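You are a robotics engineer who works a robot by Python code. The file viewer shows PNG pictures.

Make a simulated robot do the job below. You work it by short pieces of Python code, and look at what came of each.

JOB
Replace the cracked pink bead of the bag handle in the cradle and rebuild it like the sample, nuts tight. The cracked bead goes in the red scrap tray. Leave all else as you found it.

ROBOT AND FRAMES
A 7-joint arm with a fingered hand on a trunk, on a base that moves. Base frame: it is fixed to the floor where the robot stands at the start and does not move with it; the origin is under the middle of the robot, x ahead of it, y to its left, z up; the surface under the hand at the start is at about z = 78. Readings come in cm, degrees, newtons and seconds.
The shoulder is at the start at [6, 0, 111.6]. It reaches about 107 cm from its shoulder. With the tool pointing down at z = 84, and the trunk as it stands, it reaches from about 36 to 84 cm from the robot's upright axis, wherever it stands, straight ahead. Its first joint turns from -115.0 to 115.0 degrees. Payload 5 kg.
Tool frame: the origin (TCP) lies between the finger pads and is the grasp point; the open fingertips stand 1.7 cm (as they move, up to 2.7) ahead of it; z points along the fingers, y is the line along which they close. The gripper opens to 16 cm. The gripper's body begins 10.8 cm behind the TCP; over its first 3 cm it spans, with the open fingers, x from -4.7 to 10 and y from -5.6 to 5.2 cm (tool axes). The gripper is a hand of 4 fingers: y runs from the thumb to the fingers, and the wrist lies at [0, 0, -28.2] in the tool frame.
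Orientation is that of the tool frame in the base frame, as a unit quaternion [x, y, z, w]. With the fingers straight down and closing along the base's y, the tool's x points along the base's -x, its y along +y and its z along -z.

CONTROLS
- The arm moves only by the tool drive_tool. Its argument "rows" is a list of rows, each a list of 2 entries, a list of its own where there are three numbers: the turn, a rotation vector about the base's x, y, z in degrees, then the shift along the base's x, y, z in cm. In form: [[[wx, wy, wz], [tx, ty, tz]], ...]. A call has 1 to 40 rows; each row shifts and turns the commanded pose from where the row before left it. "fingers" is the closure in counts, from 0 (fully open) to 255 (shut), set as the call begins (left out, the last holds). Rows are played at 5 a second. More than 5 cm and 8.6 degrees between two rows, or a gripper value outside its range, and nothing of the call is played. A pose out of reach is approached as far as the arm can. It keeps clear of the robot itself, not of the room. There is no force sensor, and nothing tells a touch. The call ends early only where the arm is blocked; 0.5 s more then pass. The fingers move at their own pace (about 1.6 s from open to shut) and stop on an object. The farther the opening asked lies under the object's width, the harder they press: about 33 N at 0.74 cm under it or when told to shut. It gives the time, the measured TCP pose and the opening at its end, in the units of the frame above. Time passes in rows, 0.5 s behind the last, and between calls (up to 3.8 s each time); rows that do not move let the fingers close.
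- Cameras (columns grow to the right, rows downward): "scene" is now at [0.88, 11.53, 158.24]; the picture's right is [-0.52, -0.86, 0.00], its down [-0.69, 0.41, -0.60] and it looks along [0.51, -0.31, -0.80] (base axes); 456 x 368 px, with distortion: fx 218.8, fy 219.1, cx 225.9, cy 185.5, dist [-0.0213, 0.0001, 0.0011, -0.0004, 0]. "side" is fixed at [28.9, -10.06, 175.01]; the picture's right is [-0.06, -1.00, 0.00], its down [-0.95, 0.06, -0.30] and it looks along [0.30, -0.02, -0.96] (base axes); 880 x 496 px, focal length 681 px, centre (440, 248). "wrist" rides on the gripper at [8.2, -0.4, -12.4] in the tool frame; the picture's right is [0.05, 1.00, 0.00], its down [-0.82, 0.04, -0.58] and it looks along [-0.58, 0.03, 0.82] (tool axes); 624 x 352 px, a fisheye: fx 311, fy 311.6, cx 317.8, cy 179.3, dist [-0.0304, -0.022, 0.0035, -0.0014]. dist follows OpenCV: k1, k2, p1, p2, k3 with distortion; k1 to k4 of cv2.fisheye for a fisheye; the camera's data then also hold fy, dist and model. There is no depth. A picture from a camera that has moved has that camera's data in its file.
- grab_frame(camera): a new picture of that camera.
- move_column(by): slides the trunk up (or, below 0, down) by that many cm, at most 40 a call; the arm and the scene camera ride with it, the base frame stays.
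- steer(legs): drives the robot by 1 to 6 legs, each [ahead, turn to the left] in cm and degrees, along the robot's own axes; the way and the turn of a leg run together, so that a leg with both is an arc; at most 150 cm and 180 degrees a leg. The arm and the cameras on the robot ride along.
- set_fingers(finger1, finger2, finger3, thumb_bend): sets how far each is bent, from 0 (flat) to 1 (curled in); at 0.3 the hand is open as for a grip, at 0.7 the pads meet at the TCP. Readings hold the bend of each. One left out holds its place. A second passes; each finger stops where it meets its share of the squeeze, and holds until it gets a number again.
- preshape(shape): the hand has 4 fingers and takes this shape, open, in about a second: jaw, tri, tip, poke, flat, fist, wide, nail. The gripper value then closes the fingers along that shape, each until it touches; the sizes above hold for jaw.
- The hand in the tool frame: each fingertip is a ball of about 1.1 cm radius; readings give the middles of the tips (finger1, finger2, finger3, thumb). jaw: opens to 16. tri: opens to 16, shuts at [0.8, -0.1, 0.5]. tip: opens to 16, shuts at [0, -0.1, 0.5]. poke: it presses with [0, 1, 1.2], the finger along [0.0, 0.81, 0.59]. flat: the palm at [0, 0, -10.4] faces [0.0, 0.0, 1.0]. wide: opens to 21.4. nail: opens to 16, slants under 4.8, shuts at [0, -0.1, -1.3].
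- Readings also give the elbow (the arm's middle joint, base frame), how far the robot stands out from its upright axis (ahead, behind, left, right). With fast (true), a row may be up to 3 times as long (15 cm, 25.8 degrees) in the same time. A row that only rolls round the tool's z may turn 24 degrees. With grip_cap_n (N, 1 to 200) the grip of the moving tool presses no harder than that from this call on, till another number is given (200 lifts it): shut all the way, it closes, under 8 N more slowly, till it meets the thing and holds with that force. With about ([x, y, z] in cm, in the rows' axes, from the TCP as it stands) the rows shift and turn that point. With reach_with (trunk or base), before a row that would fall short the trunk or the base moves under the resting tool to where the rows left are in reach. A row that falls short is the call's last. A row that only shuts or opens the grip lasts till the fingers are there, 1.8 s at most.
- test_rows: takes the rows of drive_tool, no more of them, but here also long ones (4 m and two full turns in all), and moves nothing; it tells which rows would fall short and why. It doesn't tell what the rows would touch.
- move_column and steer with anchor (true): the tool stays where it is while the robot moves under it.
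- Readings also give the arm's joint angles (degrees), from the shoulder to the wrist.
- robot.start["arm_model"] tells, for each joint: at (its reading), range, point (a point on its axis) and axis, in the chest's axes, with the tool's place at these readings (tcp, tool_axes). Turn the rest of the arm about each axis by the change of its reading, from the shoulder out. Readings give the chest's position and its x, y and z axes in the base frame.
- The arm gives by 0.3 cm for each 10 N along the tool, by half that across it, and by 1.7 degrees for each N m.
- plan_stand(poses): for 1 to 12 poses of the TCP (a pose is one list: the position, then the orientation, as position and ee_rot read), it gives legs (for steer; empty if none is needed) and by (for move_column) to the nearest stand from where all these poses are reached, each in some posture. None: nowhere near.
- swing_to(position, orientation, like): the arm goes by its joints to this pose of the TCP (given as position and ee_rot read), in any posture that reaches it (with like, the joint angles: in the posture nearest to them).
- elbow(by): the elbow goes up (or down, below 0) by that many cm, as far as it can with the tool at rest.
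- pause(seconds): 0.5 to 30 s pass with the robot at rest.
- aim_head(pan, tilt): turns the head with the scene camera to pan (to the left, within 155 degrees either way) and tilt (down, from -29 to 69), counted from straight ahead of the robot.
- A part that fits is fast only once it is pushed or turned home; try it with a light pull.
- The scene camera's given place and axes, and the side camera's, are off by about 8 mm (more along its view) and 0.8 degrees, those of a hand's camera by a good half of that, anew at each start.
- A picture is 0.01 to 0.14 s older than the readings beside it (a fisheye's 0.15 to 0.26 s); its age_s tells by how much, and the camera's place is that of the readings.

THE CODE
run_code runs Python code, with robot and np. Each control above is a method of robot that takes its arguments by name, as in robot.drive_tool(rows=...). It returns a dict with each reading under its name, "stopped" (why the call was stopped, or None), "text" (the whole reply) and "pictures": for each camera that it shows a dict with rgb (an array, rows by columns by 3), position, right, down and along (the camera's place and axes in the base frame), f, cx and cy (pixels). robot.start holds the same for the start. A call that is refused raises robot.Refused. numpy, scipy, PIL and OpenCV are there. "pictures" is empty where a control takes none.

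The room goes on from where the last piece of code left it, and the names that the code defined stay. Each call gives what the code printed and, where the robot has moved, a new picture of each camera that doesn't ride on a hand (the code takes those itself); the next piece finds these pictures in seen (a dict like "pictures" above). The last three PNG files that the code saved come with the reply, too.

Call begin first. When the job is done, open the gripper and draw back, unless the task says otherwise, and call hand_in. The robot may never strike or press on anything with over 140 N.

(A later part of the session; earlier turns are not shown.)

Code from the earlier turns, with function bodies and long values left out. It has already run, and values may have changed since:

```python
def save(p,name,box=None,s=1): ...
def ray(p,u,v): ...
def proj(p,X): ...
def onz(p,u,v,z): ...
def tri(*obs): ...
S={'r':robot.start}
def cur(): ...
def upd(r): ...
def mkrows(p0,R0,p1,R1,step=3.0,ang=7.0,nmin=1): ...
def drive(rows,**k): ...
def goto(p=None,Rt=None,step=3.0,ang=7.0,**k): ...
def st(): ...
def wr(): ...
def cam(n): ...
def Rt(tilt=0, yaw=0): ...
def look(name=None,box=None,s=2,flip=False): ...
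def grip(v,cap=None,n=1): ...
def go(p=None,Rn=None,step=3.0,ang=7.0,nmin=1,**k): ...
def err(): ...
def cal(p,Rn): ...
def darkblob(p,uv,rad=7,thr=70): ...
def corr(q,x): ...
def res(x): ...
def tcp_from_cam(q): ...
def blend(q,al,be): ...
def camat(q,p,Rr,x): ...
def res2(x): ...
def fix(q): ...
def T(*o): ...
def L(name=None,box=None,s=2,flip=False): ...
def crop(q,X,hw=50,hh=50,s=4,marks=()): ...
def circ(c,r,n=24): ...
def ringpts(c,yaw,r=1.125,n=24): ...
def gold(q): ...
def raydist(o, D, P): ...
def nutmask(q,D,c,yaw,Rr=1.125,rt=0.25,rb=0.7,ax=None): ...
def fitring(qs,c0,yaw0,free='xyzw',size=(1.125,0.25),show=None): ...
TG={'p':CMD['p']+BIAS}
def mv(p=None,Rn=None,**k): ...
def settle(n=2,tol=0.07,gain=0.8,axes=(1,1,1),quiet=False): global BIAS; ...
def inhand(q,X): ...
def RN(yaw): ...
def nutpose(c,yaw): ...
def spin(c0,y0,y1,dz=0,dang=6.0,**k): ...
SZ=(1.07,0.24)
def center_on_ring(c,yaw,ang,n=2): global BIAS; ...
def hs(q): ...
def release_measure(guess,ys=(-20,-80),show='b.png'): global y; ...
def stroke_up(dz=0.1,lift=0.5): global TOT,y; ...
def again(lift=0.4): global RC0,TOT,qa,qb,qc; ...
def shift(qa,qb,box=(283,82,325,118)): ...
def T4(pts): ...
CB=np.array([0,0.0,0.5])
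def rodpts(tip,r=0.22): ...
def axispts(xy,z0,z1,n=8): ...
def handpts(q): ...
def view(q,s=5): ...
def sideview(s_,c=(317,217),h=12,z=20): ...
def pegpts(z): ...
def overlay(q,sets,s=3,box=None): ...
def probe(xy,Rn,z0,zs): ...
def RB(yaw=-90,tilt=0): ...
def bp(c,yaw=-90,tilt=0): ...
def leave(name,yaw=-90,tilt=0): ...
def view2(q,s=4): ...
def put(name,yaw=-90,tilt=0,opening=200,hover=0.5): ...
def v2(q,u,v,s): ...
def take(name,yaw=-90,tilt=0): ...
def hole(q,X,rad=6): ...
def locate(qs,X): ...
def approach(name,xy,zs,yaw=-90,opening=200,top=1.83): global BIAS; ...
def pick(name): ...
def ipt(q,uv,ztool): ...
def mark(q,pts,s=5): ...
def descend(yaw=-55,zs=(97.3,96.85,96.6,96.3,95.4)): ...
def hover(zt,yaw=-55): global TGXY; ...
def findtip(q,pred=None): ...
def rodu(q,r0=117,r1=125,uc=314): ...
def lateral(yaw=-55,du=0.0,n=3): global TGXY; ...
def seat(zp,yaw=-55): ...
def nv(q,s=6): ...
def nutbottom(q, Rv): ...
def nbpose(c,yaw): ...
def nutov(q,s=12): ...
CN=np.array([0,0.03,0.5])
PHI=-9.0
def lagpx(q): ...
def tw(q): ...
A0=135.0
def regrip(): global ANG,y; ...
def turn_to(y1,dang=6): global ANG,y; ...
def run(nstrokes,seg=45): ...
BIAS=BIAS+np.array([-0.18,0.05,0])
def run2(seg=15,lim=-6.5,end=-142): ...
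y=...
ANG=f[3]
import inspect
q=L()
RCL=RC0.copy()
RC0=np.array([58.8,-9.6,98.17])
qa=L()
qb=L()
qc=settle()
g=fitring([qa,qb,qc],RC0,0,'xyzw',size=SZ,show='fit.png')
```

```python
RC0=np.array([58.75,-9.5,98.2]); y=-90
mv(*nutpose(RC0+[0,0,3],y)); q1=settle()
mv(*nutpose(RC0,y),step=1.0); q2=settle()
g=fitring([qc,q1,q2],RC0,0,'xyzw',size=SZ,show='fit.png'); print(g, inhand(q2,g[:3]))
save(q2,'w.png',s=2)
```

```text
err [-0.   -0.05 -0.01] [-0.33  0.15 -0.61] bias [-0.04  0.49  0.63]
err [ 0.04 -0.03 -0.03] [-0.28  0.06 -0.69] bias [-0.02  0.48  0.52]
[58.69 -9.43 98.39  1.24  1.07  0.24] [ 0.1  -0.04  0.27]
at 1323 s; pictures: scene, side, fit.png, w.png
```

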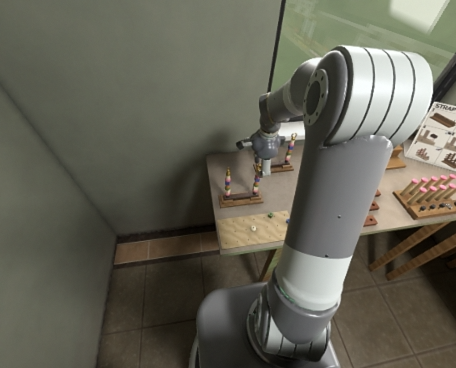

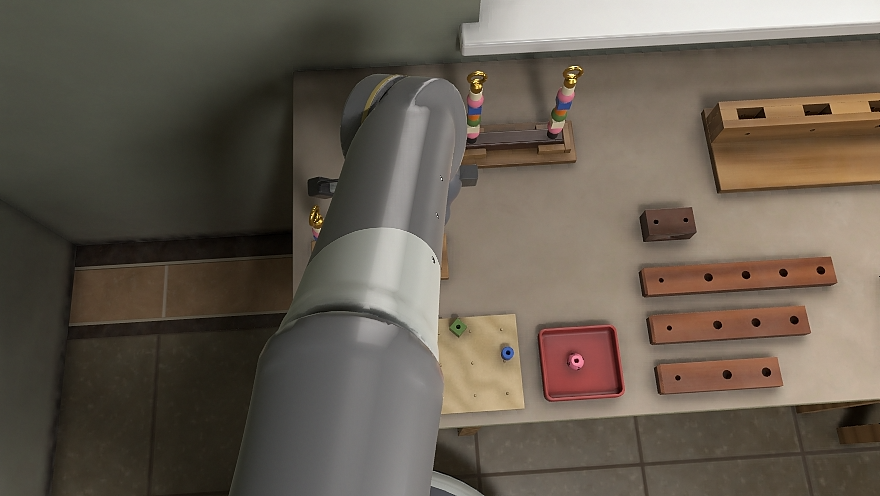

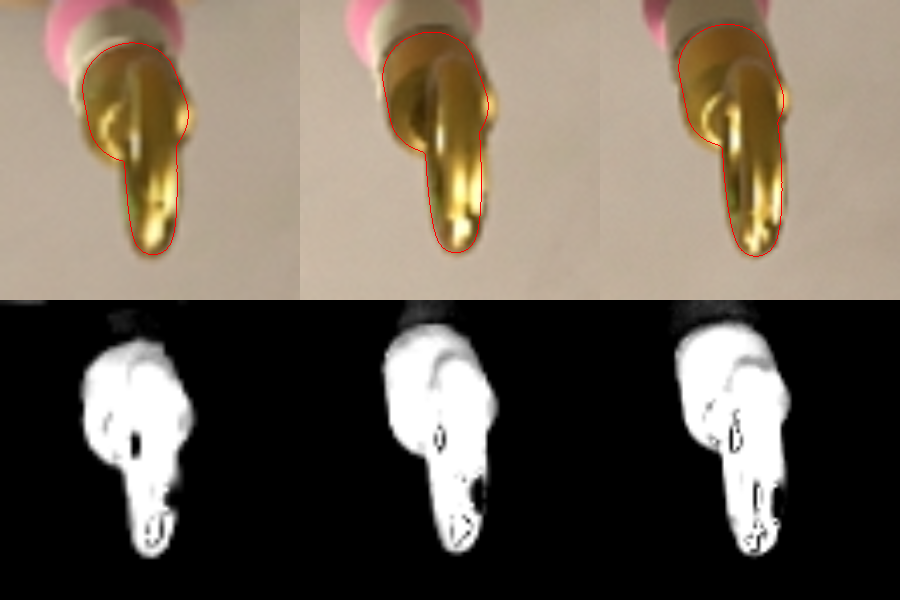

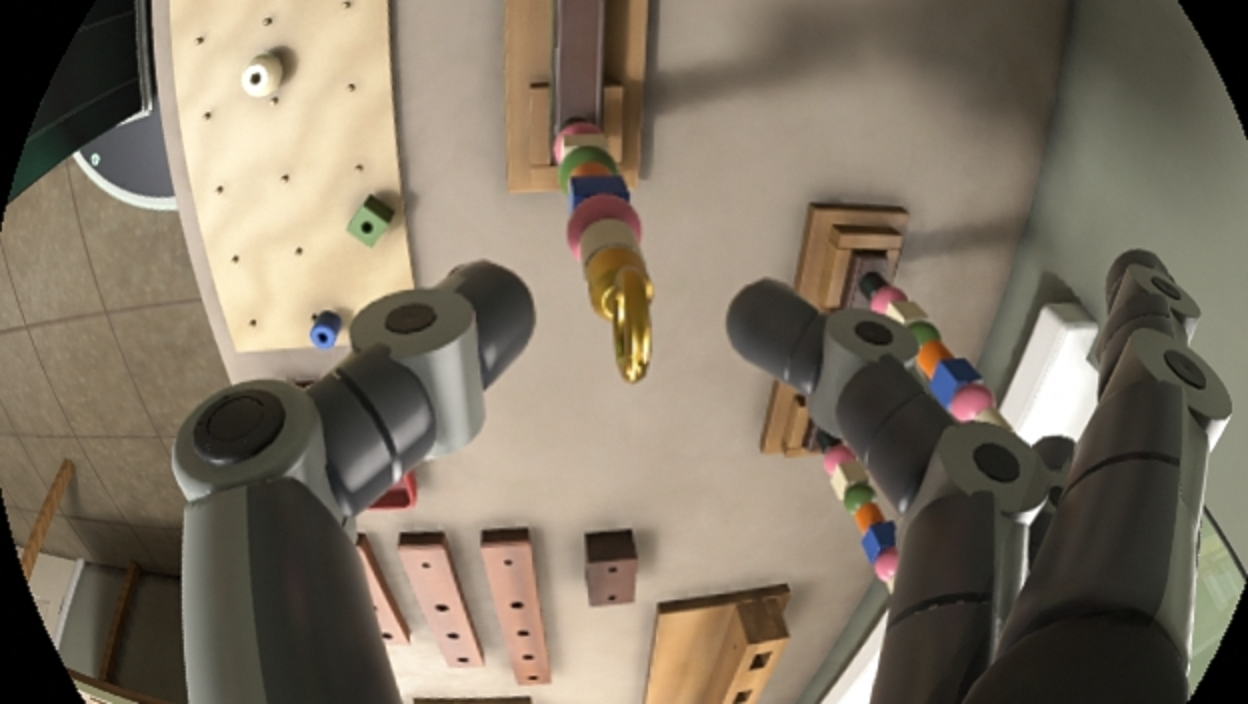

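```python
RC0=np.array([58.69,-9.43,98.36]); ANG=1.0; A0=1.0; y=-89
mv(*nutpose(RC0,y),step=1.0)
q=center_on_ring(RC0,y,ANG)
grip(225,33,2); grip(255,33,4)
q0=L(); print('lag',lagpx(q0),'tw',tw(q0),q0['p']-TG['p'],S['r']['gripper_width'])
ims=[view2(q0,3)]
for y1 in (-94,-99,-104):
    q=turn_to(y1,3); ims.append(view2(q,3))
    if lagpx(q)<-6: break
save(np.hstack(ims),'t.png'); save(q,'w.png',s=2)
```

```text
ring in hand [0.07 0.1  0.47] bias [0.11 0.43 0.52]
lag 0.7 tw [ 0.01 -0.31  0.6 ] [-0.12  0.01 -0.07] 0.0
 yaw -94 turned 5 lag -1.1 tw [-0.59 -0.36  0.34] err [ 0.04 -0.01 -0.04] 0.0
 yaw -99 turned 10 lag -2.9 tw [-0.62 -0.23  0.29] err [ 0.04 -0.12  0.  ] 0.0
 yaw -104 turned 15 lag -2.6 tw [-0.63 -0.01 -0.01] err [-0.05 -0.07 -0.06] 0.0
at 1333 s; pictures: scene, side, t.png, w.png
```

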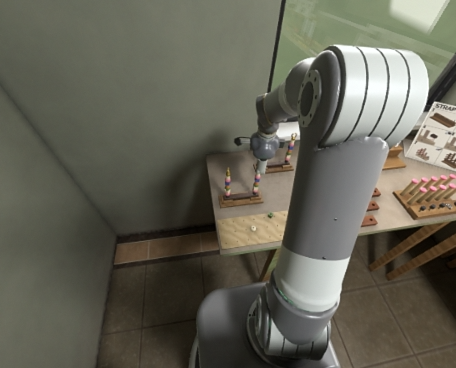

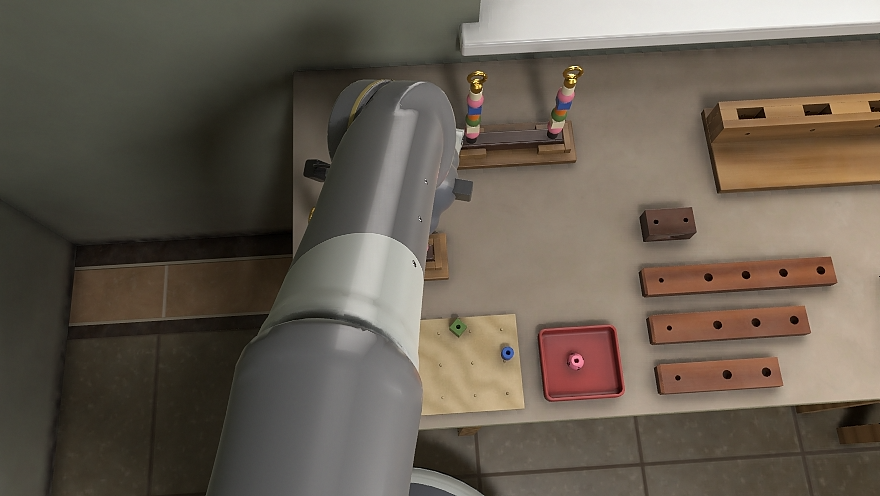

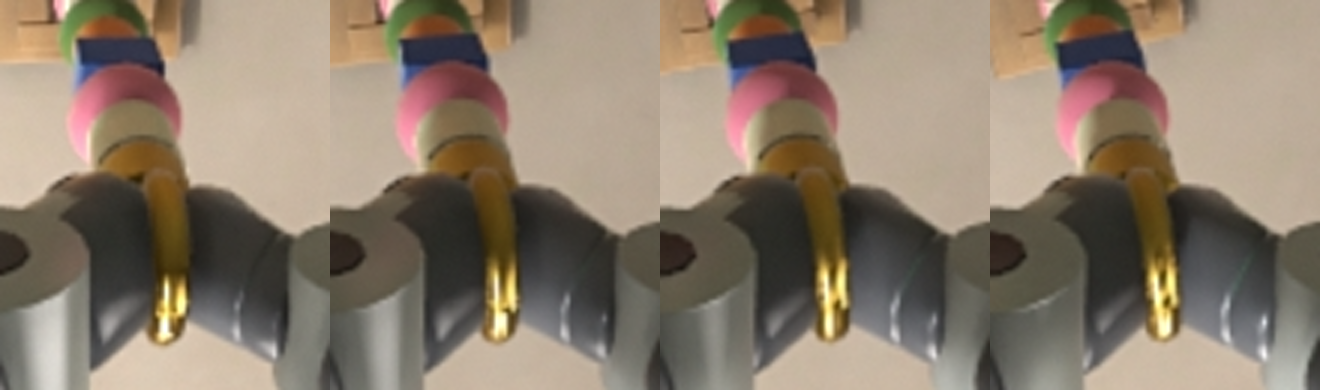

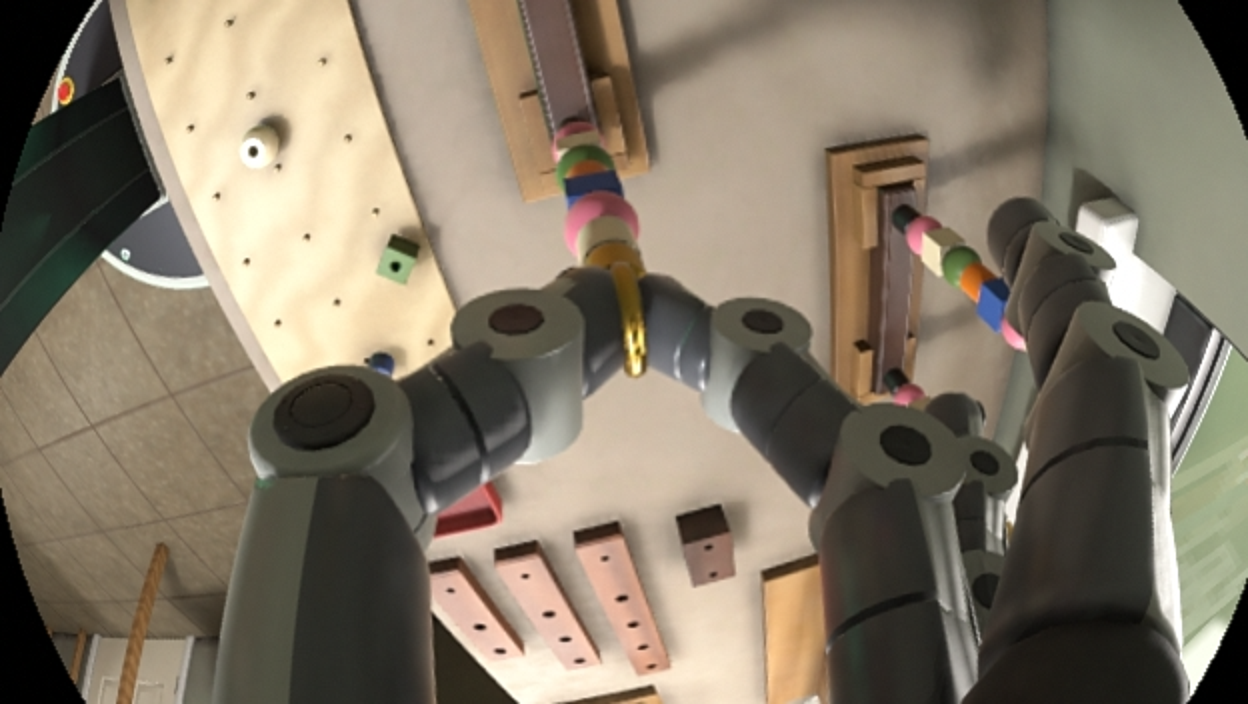

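```python
ims=[]
for y1 in (-109,-114,-120,-126):
    q=turn_to(y1,3); ims.append(view2(q,3))
    if lagpx(q)<-6: break
save(np.hstack(ims),'t.png'); save(q,'w.png',s=2)
```

```text
yaw -109 turned 20 lag -2.4 tw [-0.76 -0.12 -0.07] err [-0.04 -0.08 -0.05] 0.0
 yaw -114 turned 25 lag -2.2 tw [-0.48 -0.4   0.27] err [-0.02 -0.08 -0.01] 0.0
 yaw -120 turned 31 lag -1.9 tw [-0.66 -0.37  0.22] err [ 0.02 -0.09  0.05] 0.0
 yaw -126 turned 37 lag -1.5 tw [-0.6  -0.22 -0.07] err [-0.03 -0.2   0.01] 0.0
at 1338 s; pictures: scene, side, t.png, w.png
```

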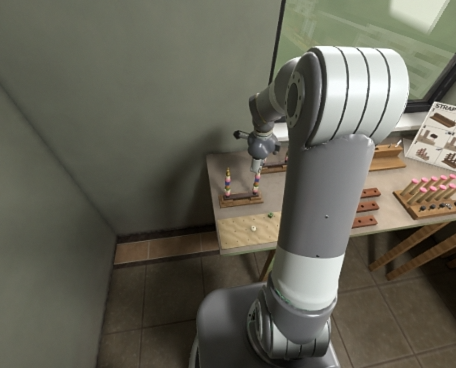

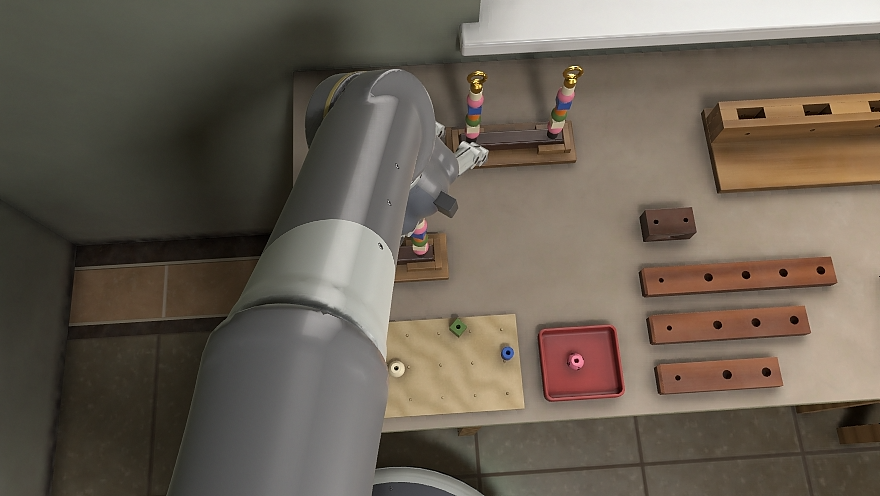

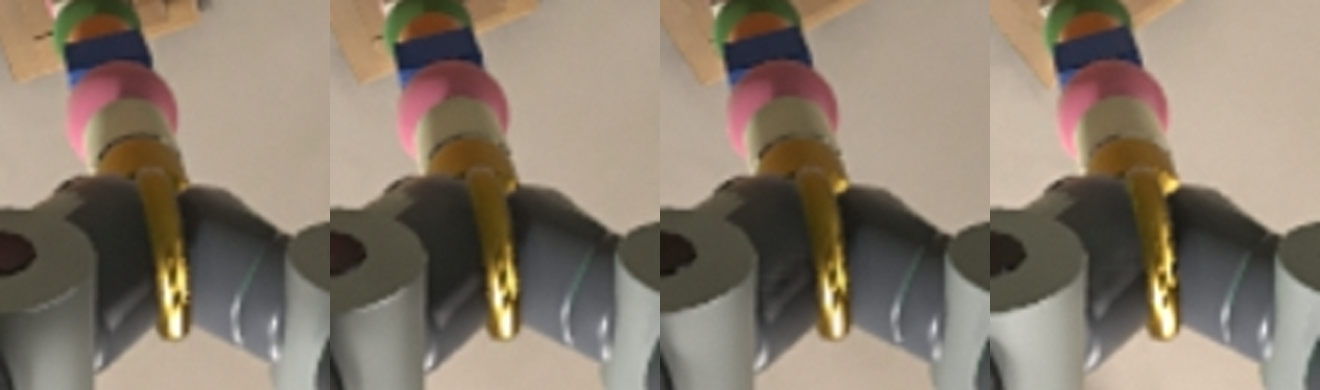

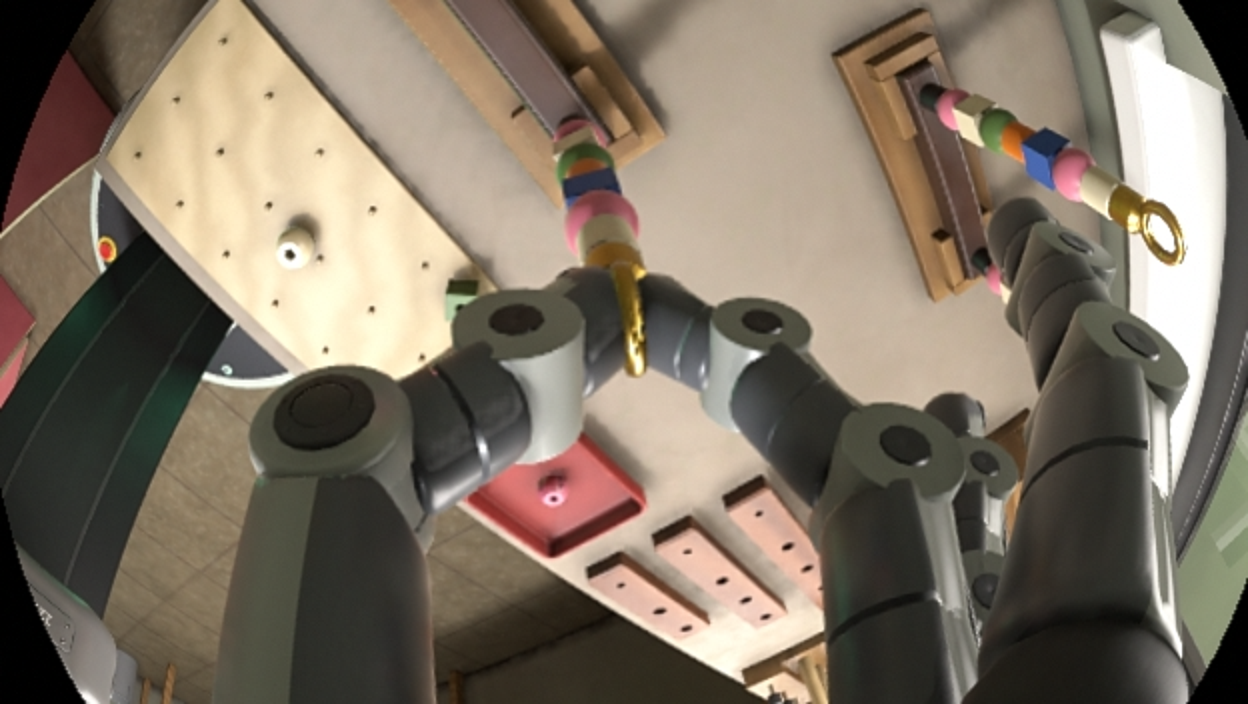

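```python
ims=[]
for y1 in range(-134,-200,-8):
    q=turn_to(y1,4); ims.append(view2(q,2))
    if lagpx(q)<-6: break
st()
save(np.hstack(ims[-6:]),'t.png'); save(q,'w.png',s=2)
```

```text
yaw -134 turned 45 lag -2.1 tw [-0.57 -0.21  0.27] err [-0.04 -0.08  0.07] 0.0
 yaw -142 turned 53 lag -2.3 tw [-0.51 -0.15  0.41] err [ 0.03 -0.15  0.04] 0.0
 yaw -150 turned 61 lag -3.2 tw [-0.58 -0.23  0.21] err [ 0.11 -0.13  0.01] 0.0
 yaw -158 turned 69 lag -4.3 tw [-0.57 -0.13  0.13] err [ 0.04 -0.11 -0.01] 0.0
 yaw -166 turned 77 lag -4.6 tw [-0.63 -0.2  -0.02] err [ 0.02 -0.13 -0.06] 0.0
 yaw -174 turned 85 lag -4.9 tw [-0.09 -0.07 -0.14] err [ 0.    0.4  -0.04] 0.0
 yaw -182 turned 93 lag 325.3 tw [ 0.34 -0.14  0.19] err [ 0.01  0.1  -0.08] 0.0
 yaw -190 turned 101 lag 323.9 tw [ 0.52 -0.44 -0.08] err [-0.01  0.09 -0.07] 0.0
 yaw -198 turned 109 lag 322.8 tw [ 0.71 -0.27 -0.37] err [ 0.02 -0.01 -0.03] 0.0
t 1349.3 pos [58.83, -9.31, 98.78] rot [0.986, -0.152, -0.014, 0.071] w 0.0 J [-2.9, 24.7, -10.9, 99.4, -22.9, 68.4, 83.9] elb [25.69, 0.15, 144.9]
at 1349 s; pictures: scene, side, t.png, w.png
```

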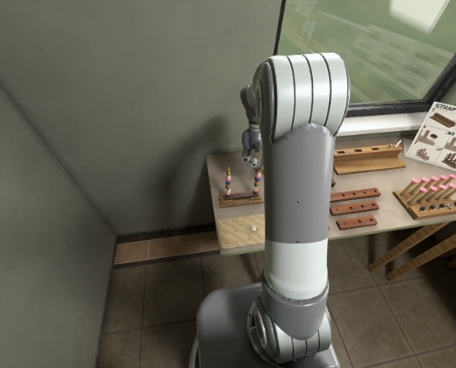

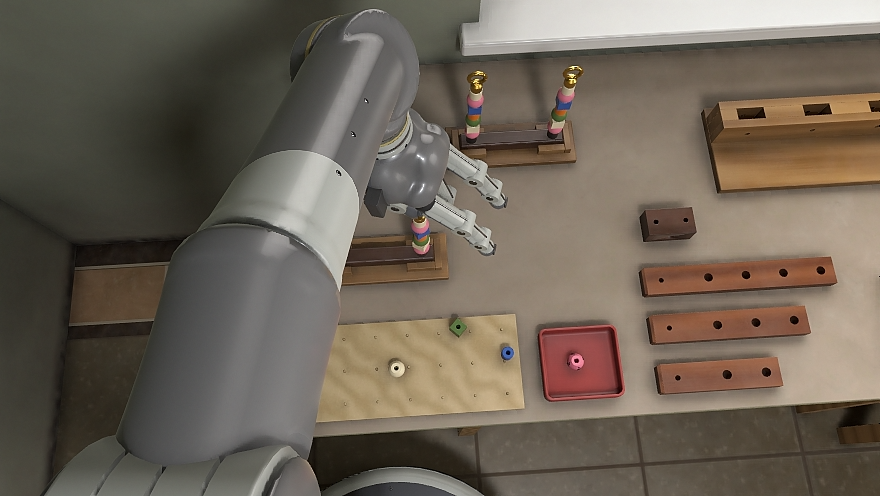

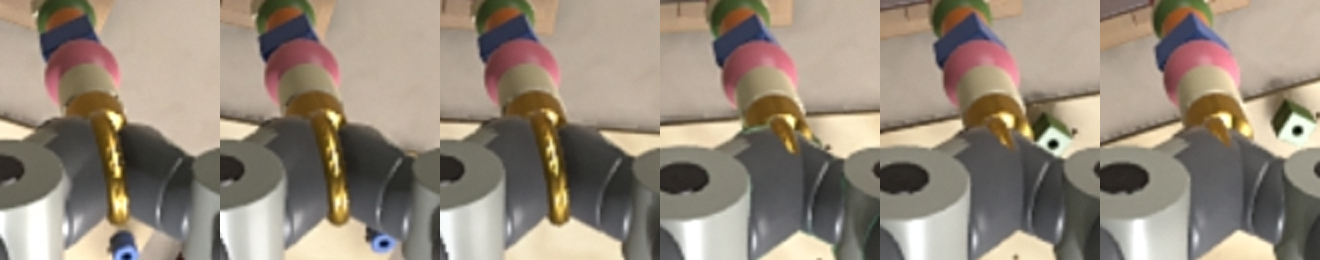

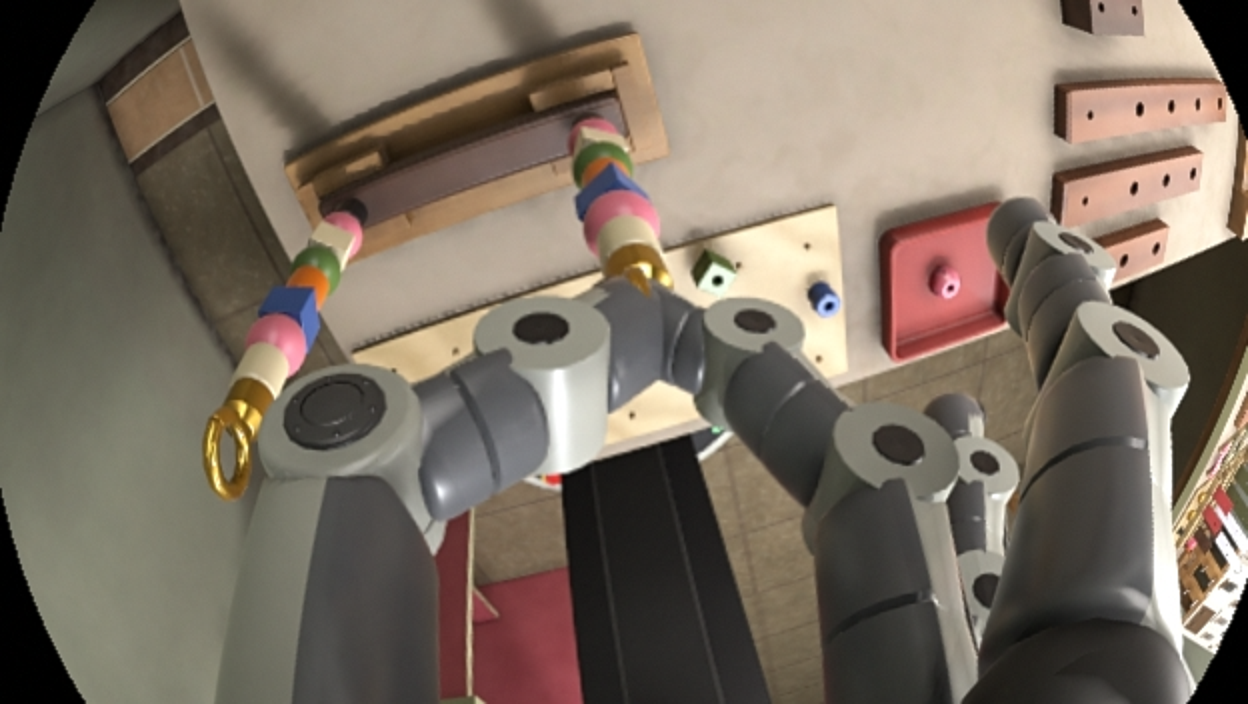

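```python
q=L(); print(q['tips'], S['r']['text'][:1500])
save(q,'w.png',box=(240,60,400,230),s=6)
sc=cam('scene'); save(sc,'sc.png',box=(200,120,300,220),s=8)
sd=cam('side'); save(sd,'sd.png',box=(330,140,530,300),s=5)
```

```text
[[ 2.95  9.46  0.37]
 [ 0.01  0.26  0.38]
 [-2.94  9.37  0.35]
 [ 0.02 -0.16 -0.14]] t: 1349.8
position: [58.83, -9.32, 98.78]
ee_rot: [0.986, -0.154, -0.013, 0.071]
gripper_width: 0.0
shape: tip
bend: [0.27, 0.73, 0.27, 0.75]
fingertips: [[2.95, 9.46, 0.37], [0.01, 0.26, 0.38], [-2.94, 9.37, 0.35], [0.02, -0.16, -0.14]]
joint angles: [-2.9, 24.6, -11.0, 99.4, -22.9, 68.4, 84.0]
elbow: [25.69, 0.15, 144.9]
trunk travel left (down, up): [-72.5, 26.5]
robot x, y, heading: [-0.0, 0.09, -0.3]
stands out: [70.1, 30.2, 34.5, 34.5]
chest position: [-0.1, 0.08, 111.54]
chest axes: [[1.0, 0.0, -0.0001], [0.0, 1.0, -0.0002], [0.0001, 0.0002, 1.0]]
head pan, tilt: [-10.0, 50.0]
at 1350 s; pictures: scene, side, w.png, sc.png, sd.png
```

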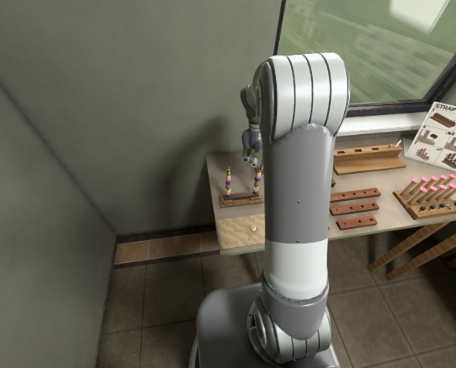

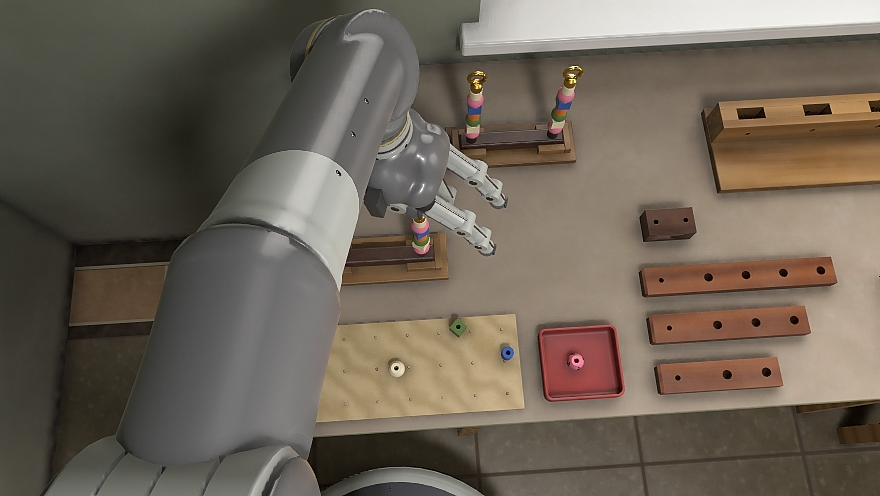

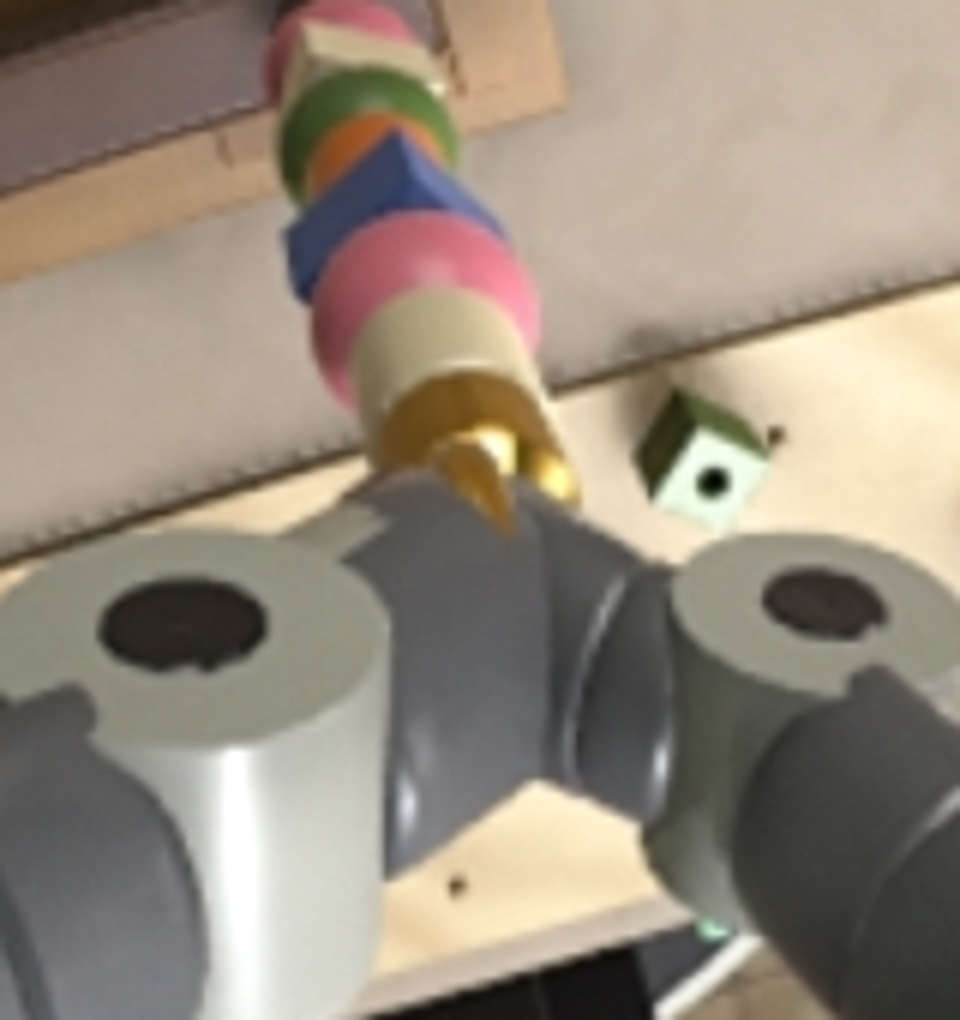

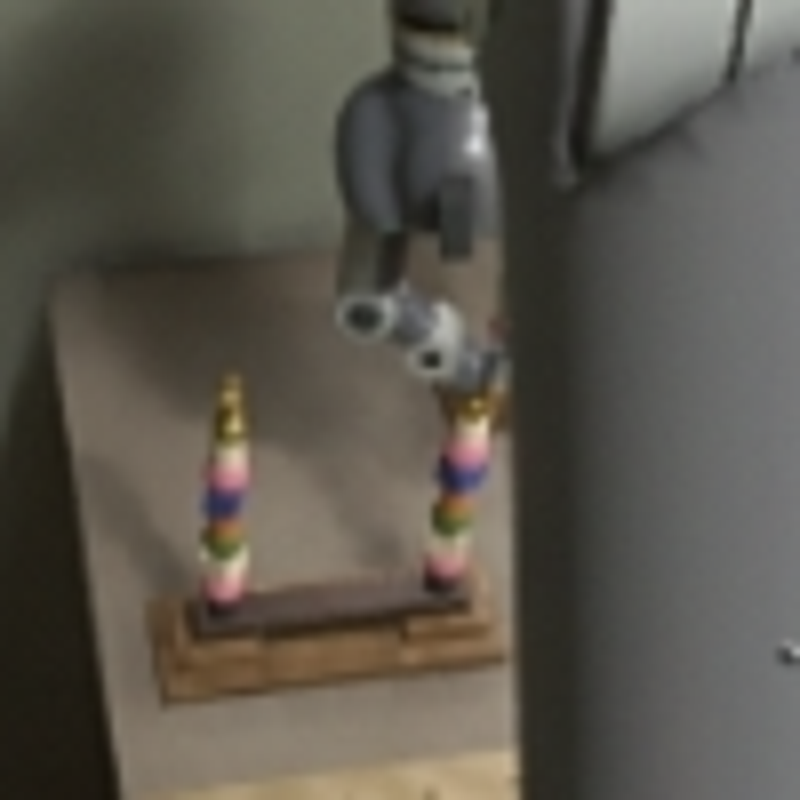

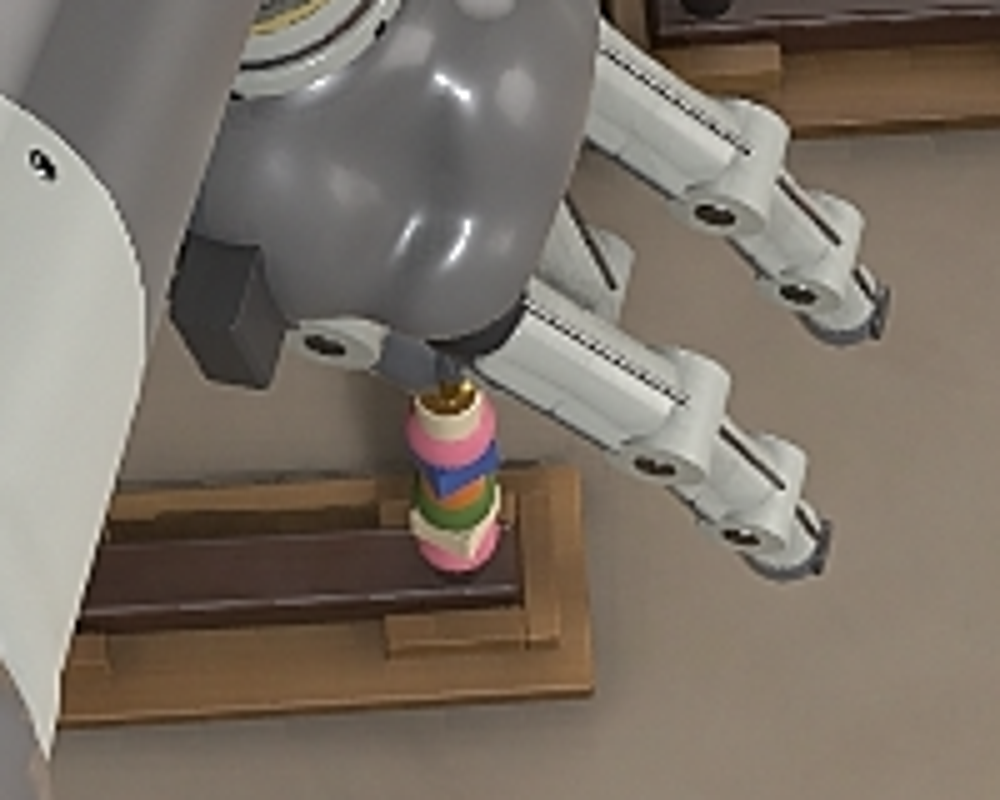

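```python
ims=[view2(q,3)]
for v in (245,):
    grip(v,None,2); q=L(); print(v,q['tips'][[1,3]],S['r']['gripper_width'],q['p']-TG['p'],tw(q)); ims.append(view2(q,3))
save(np.hstack(ims),'t.png'); save(q,'w.png',s=2)
```

```text
245 [[ 0.    1.3   0.59]
 [ 0.   -0.88 -0.04]] 0.77 [-0.12 -0.06 -0.03] [ 0.17 -0.31  0.45]
at 1352 s; pictures: scene, side, t.png, w.png
```

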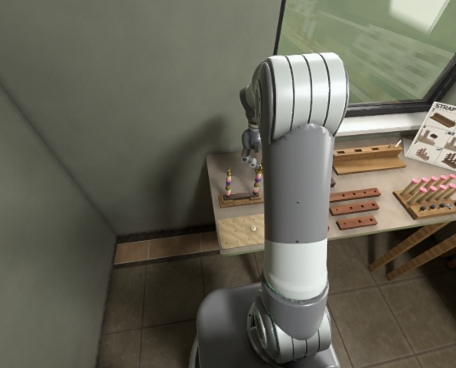

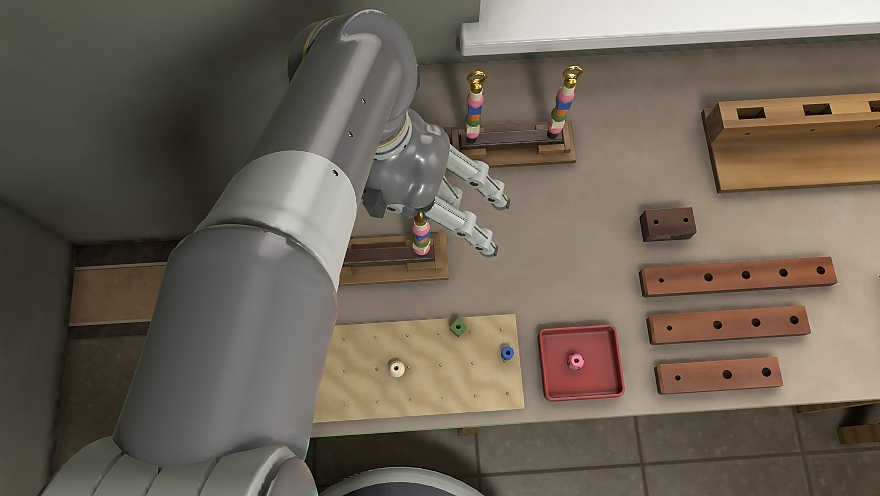

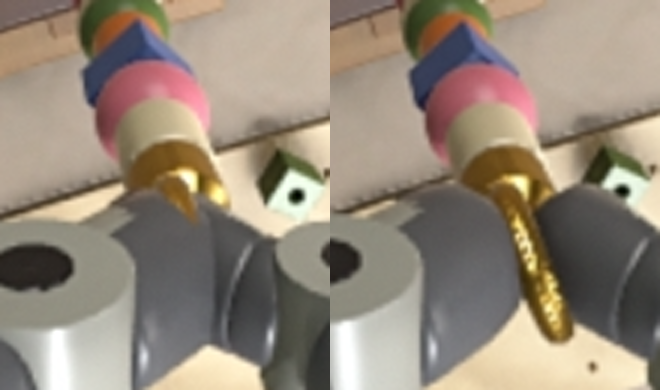

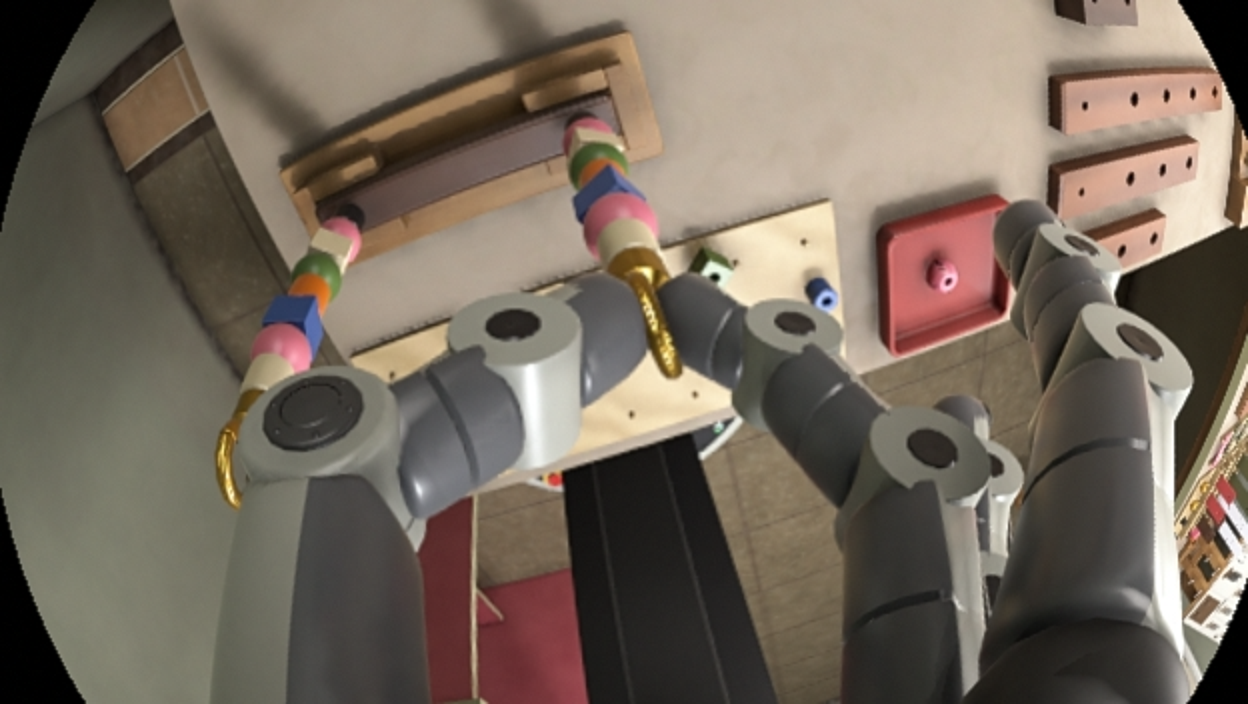

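```python
ims=[]
for v in (235,215,185):
    grip(v,None,2); q=L(); print(v,q['tips'][[1,3]],S['r']['gripper_width'],q['p']-TG['p'],tw(q)); ims.append(q['rgb'][40:280,80:380])
save(np.hstack(ims),'t.png',s=1.5); save(q,'w.png',s=2)
g=fitring([q],RC0,-95,'xyw',size=SZ,show='fit.png'); print(g)
```

```text
235 [[ 0.02  1.67  0.58]
 [-0.1  -1.84  0.39]] 1.32 [-0.14 -0.06 -0.  ] [ 0.16 -0.32  0.45]
215 [[ 0.07  2.36  0.55]
 [-0.04 -2.5   0.41]] 2.46 [-0.14 -0.05 -0.  ] [ 0.16 -0.32  0.45]
185 [[-0.09  3.25  0.66]
 [-0.04 -3.47  0.39]] 4.34 [-0.14 -0.06 -0.  ] [ 0.16 -0.32  0.45]
[ 58.85  -9.67  98.34 -85.15   1.07   0.24]
at 1357 s; pictures: scene, side, t.png, w.png, fit.png
```

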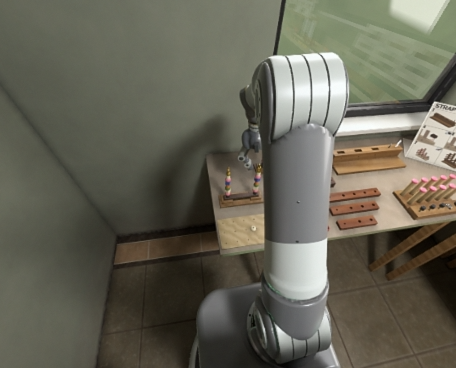

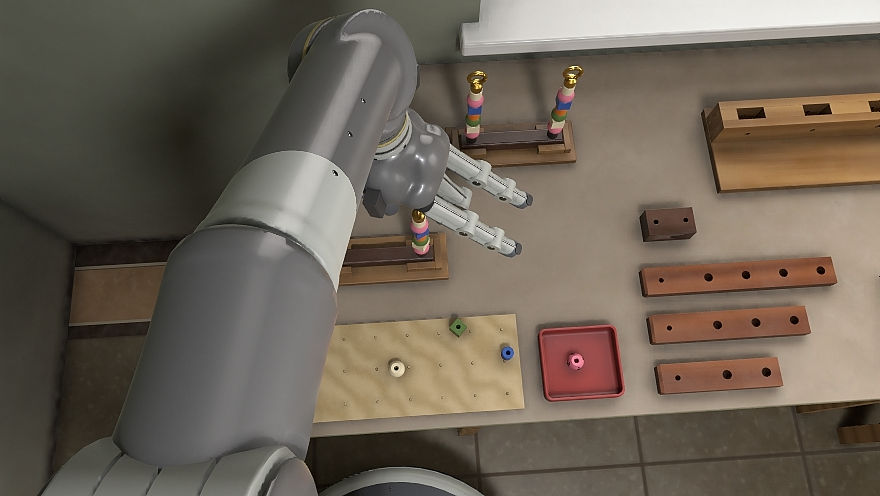

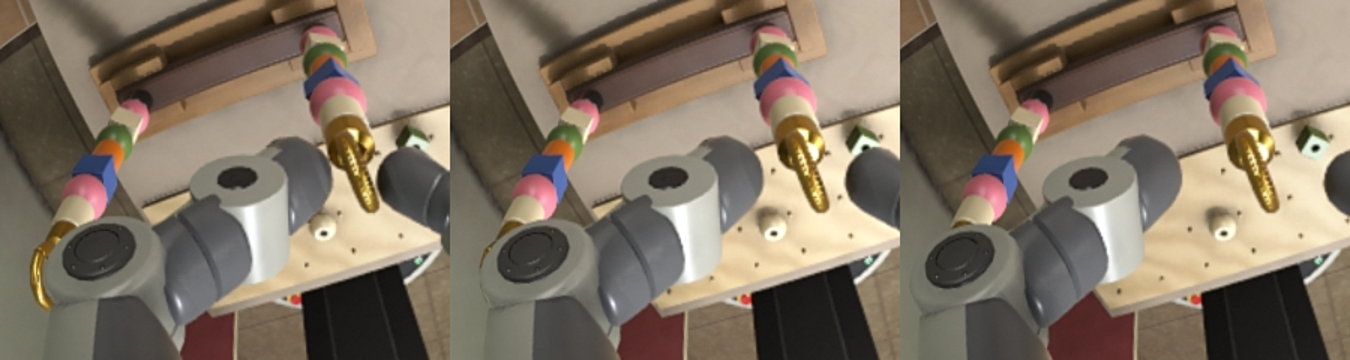

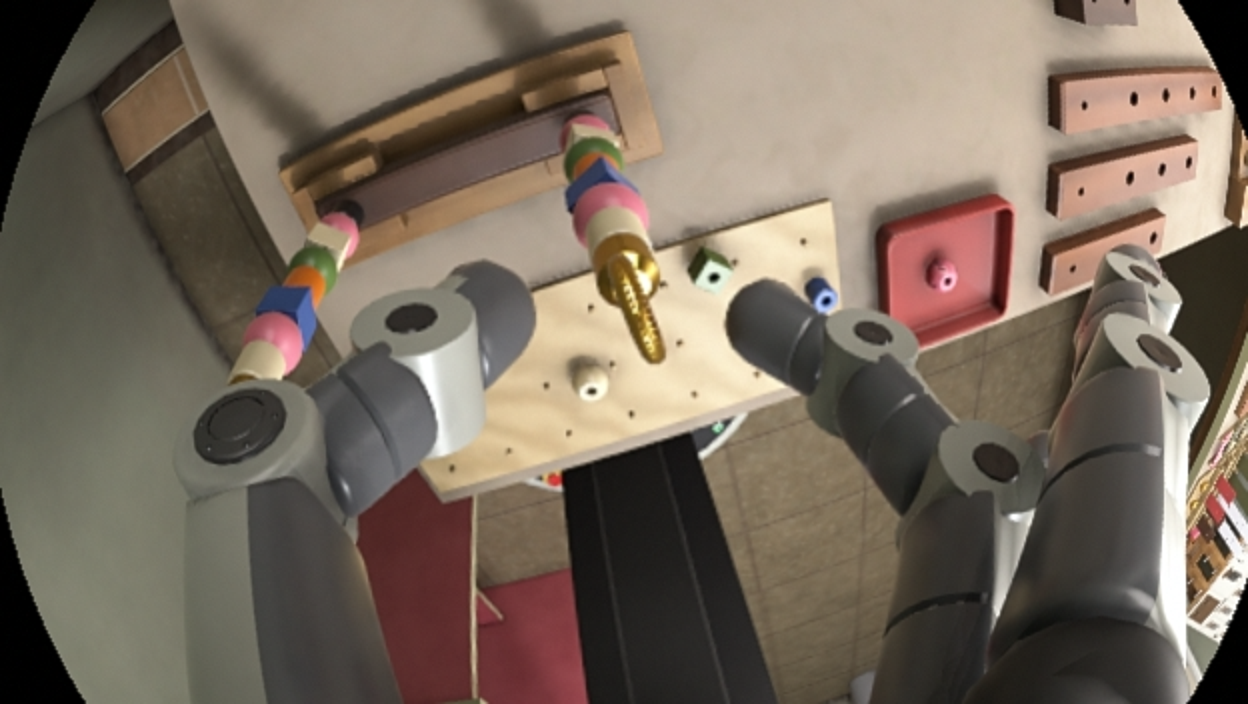

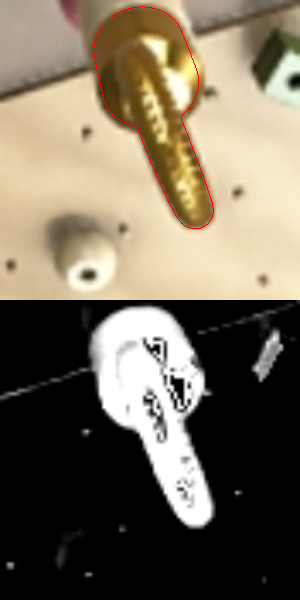

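```python
mv(TG['p']+np.array([0,0,7.]))
qs=[L()]
for c,yw in [((58.8,-8,106),-165),((58.8,-6,106),-130),((58.8,-6,107),-90),((58.8,0,106),-90),((58.8,3,105),-90)]:
    mv(*nutpose(np.array(c,float),yw)); qs.append(L())
st()
save(np.vstack([np.hstack([x['rgb'] for x in qs[i:i+2]]) for i in (0,2,4)]),'t.png')
```

```text
t 1367.4 pos [58.82, 2.94, 105.53] rot [0.709, 0.701, 0.052, 0.057] w 4.35 J [1.6, 12.3, 5.9, 106.1, -19.6, 61.8, -10.3] elb [18.19, 0.15, 148.32]
at 1367 s; pictures: scene, side, t.png
```

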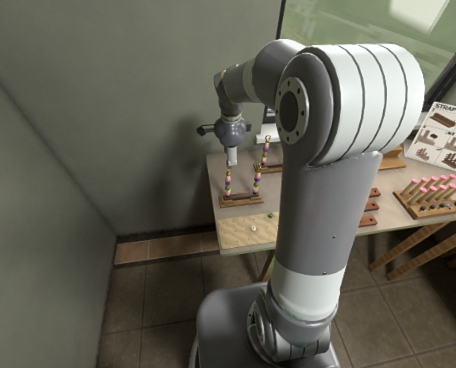

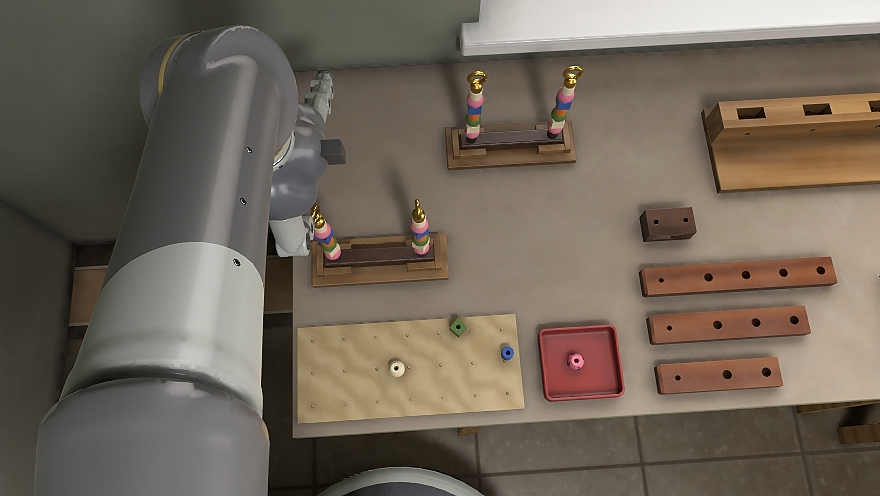

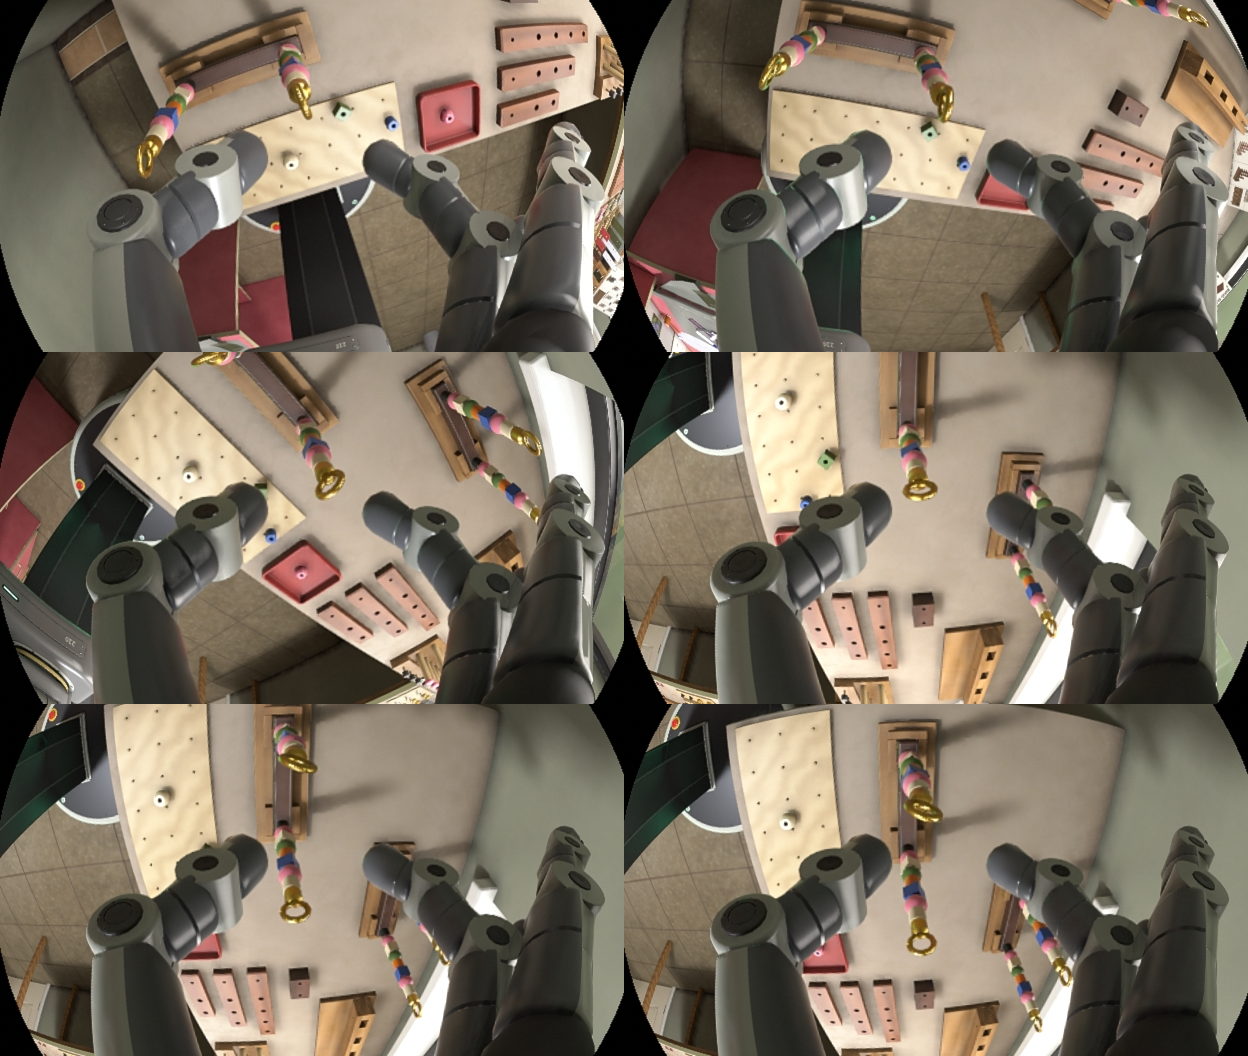

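```python
gr=fitring(qs,np.array([58.8,-9.6,98.3]),-85,'xyzw',size=SZ,show='fit.png'); print('right',gr)
gl=fitring([qs[i] for i in (0,1,4,5)],np.array([58.85,2.76,98.2]),72,'xyzw',size=SZ,show='fit2.png'); print('left',gl)
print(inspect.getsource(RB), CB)
print(robot.test_rows(rows=[[[0,0,0],[0,4,-3]]])['text'][:300])
```

```text
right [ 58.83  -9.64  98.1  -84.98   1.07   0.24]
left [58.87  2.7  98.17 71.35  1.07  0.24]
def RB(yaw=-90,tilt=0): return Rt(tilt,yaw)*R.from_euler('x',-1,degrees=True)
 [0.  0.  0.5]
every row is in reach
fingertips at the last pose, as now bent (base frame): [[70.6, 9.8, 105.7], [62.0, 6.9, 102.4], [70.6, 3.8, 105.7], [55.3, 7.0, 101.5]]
at 1367 s; pictures: scene, side, fit.png, fit2.png
```

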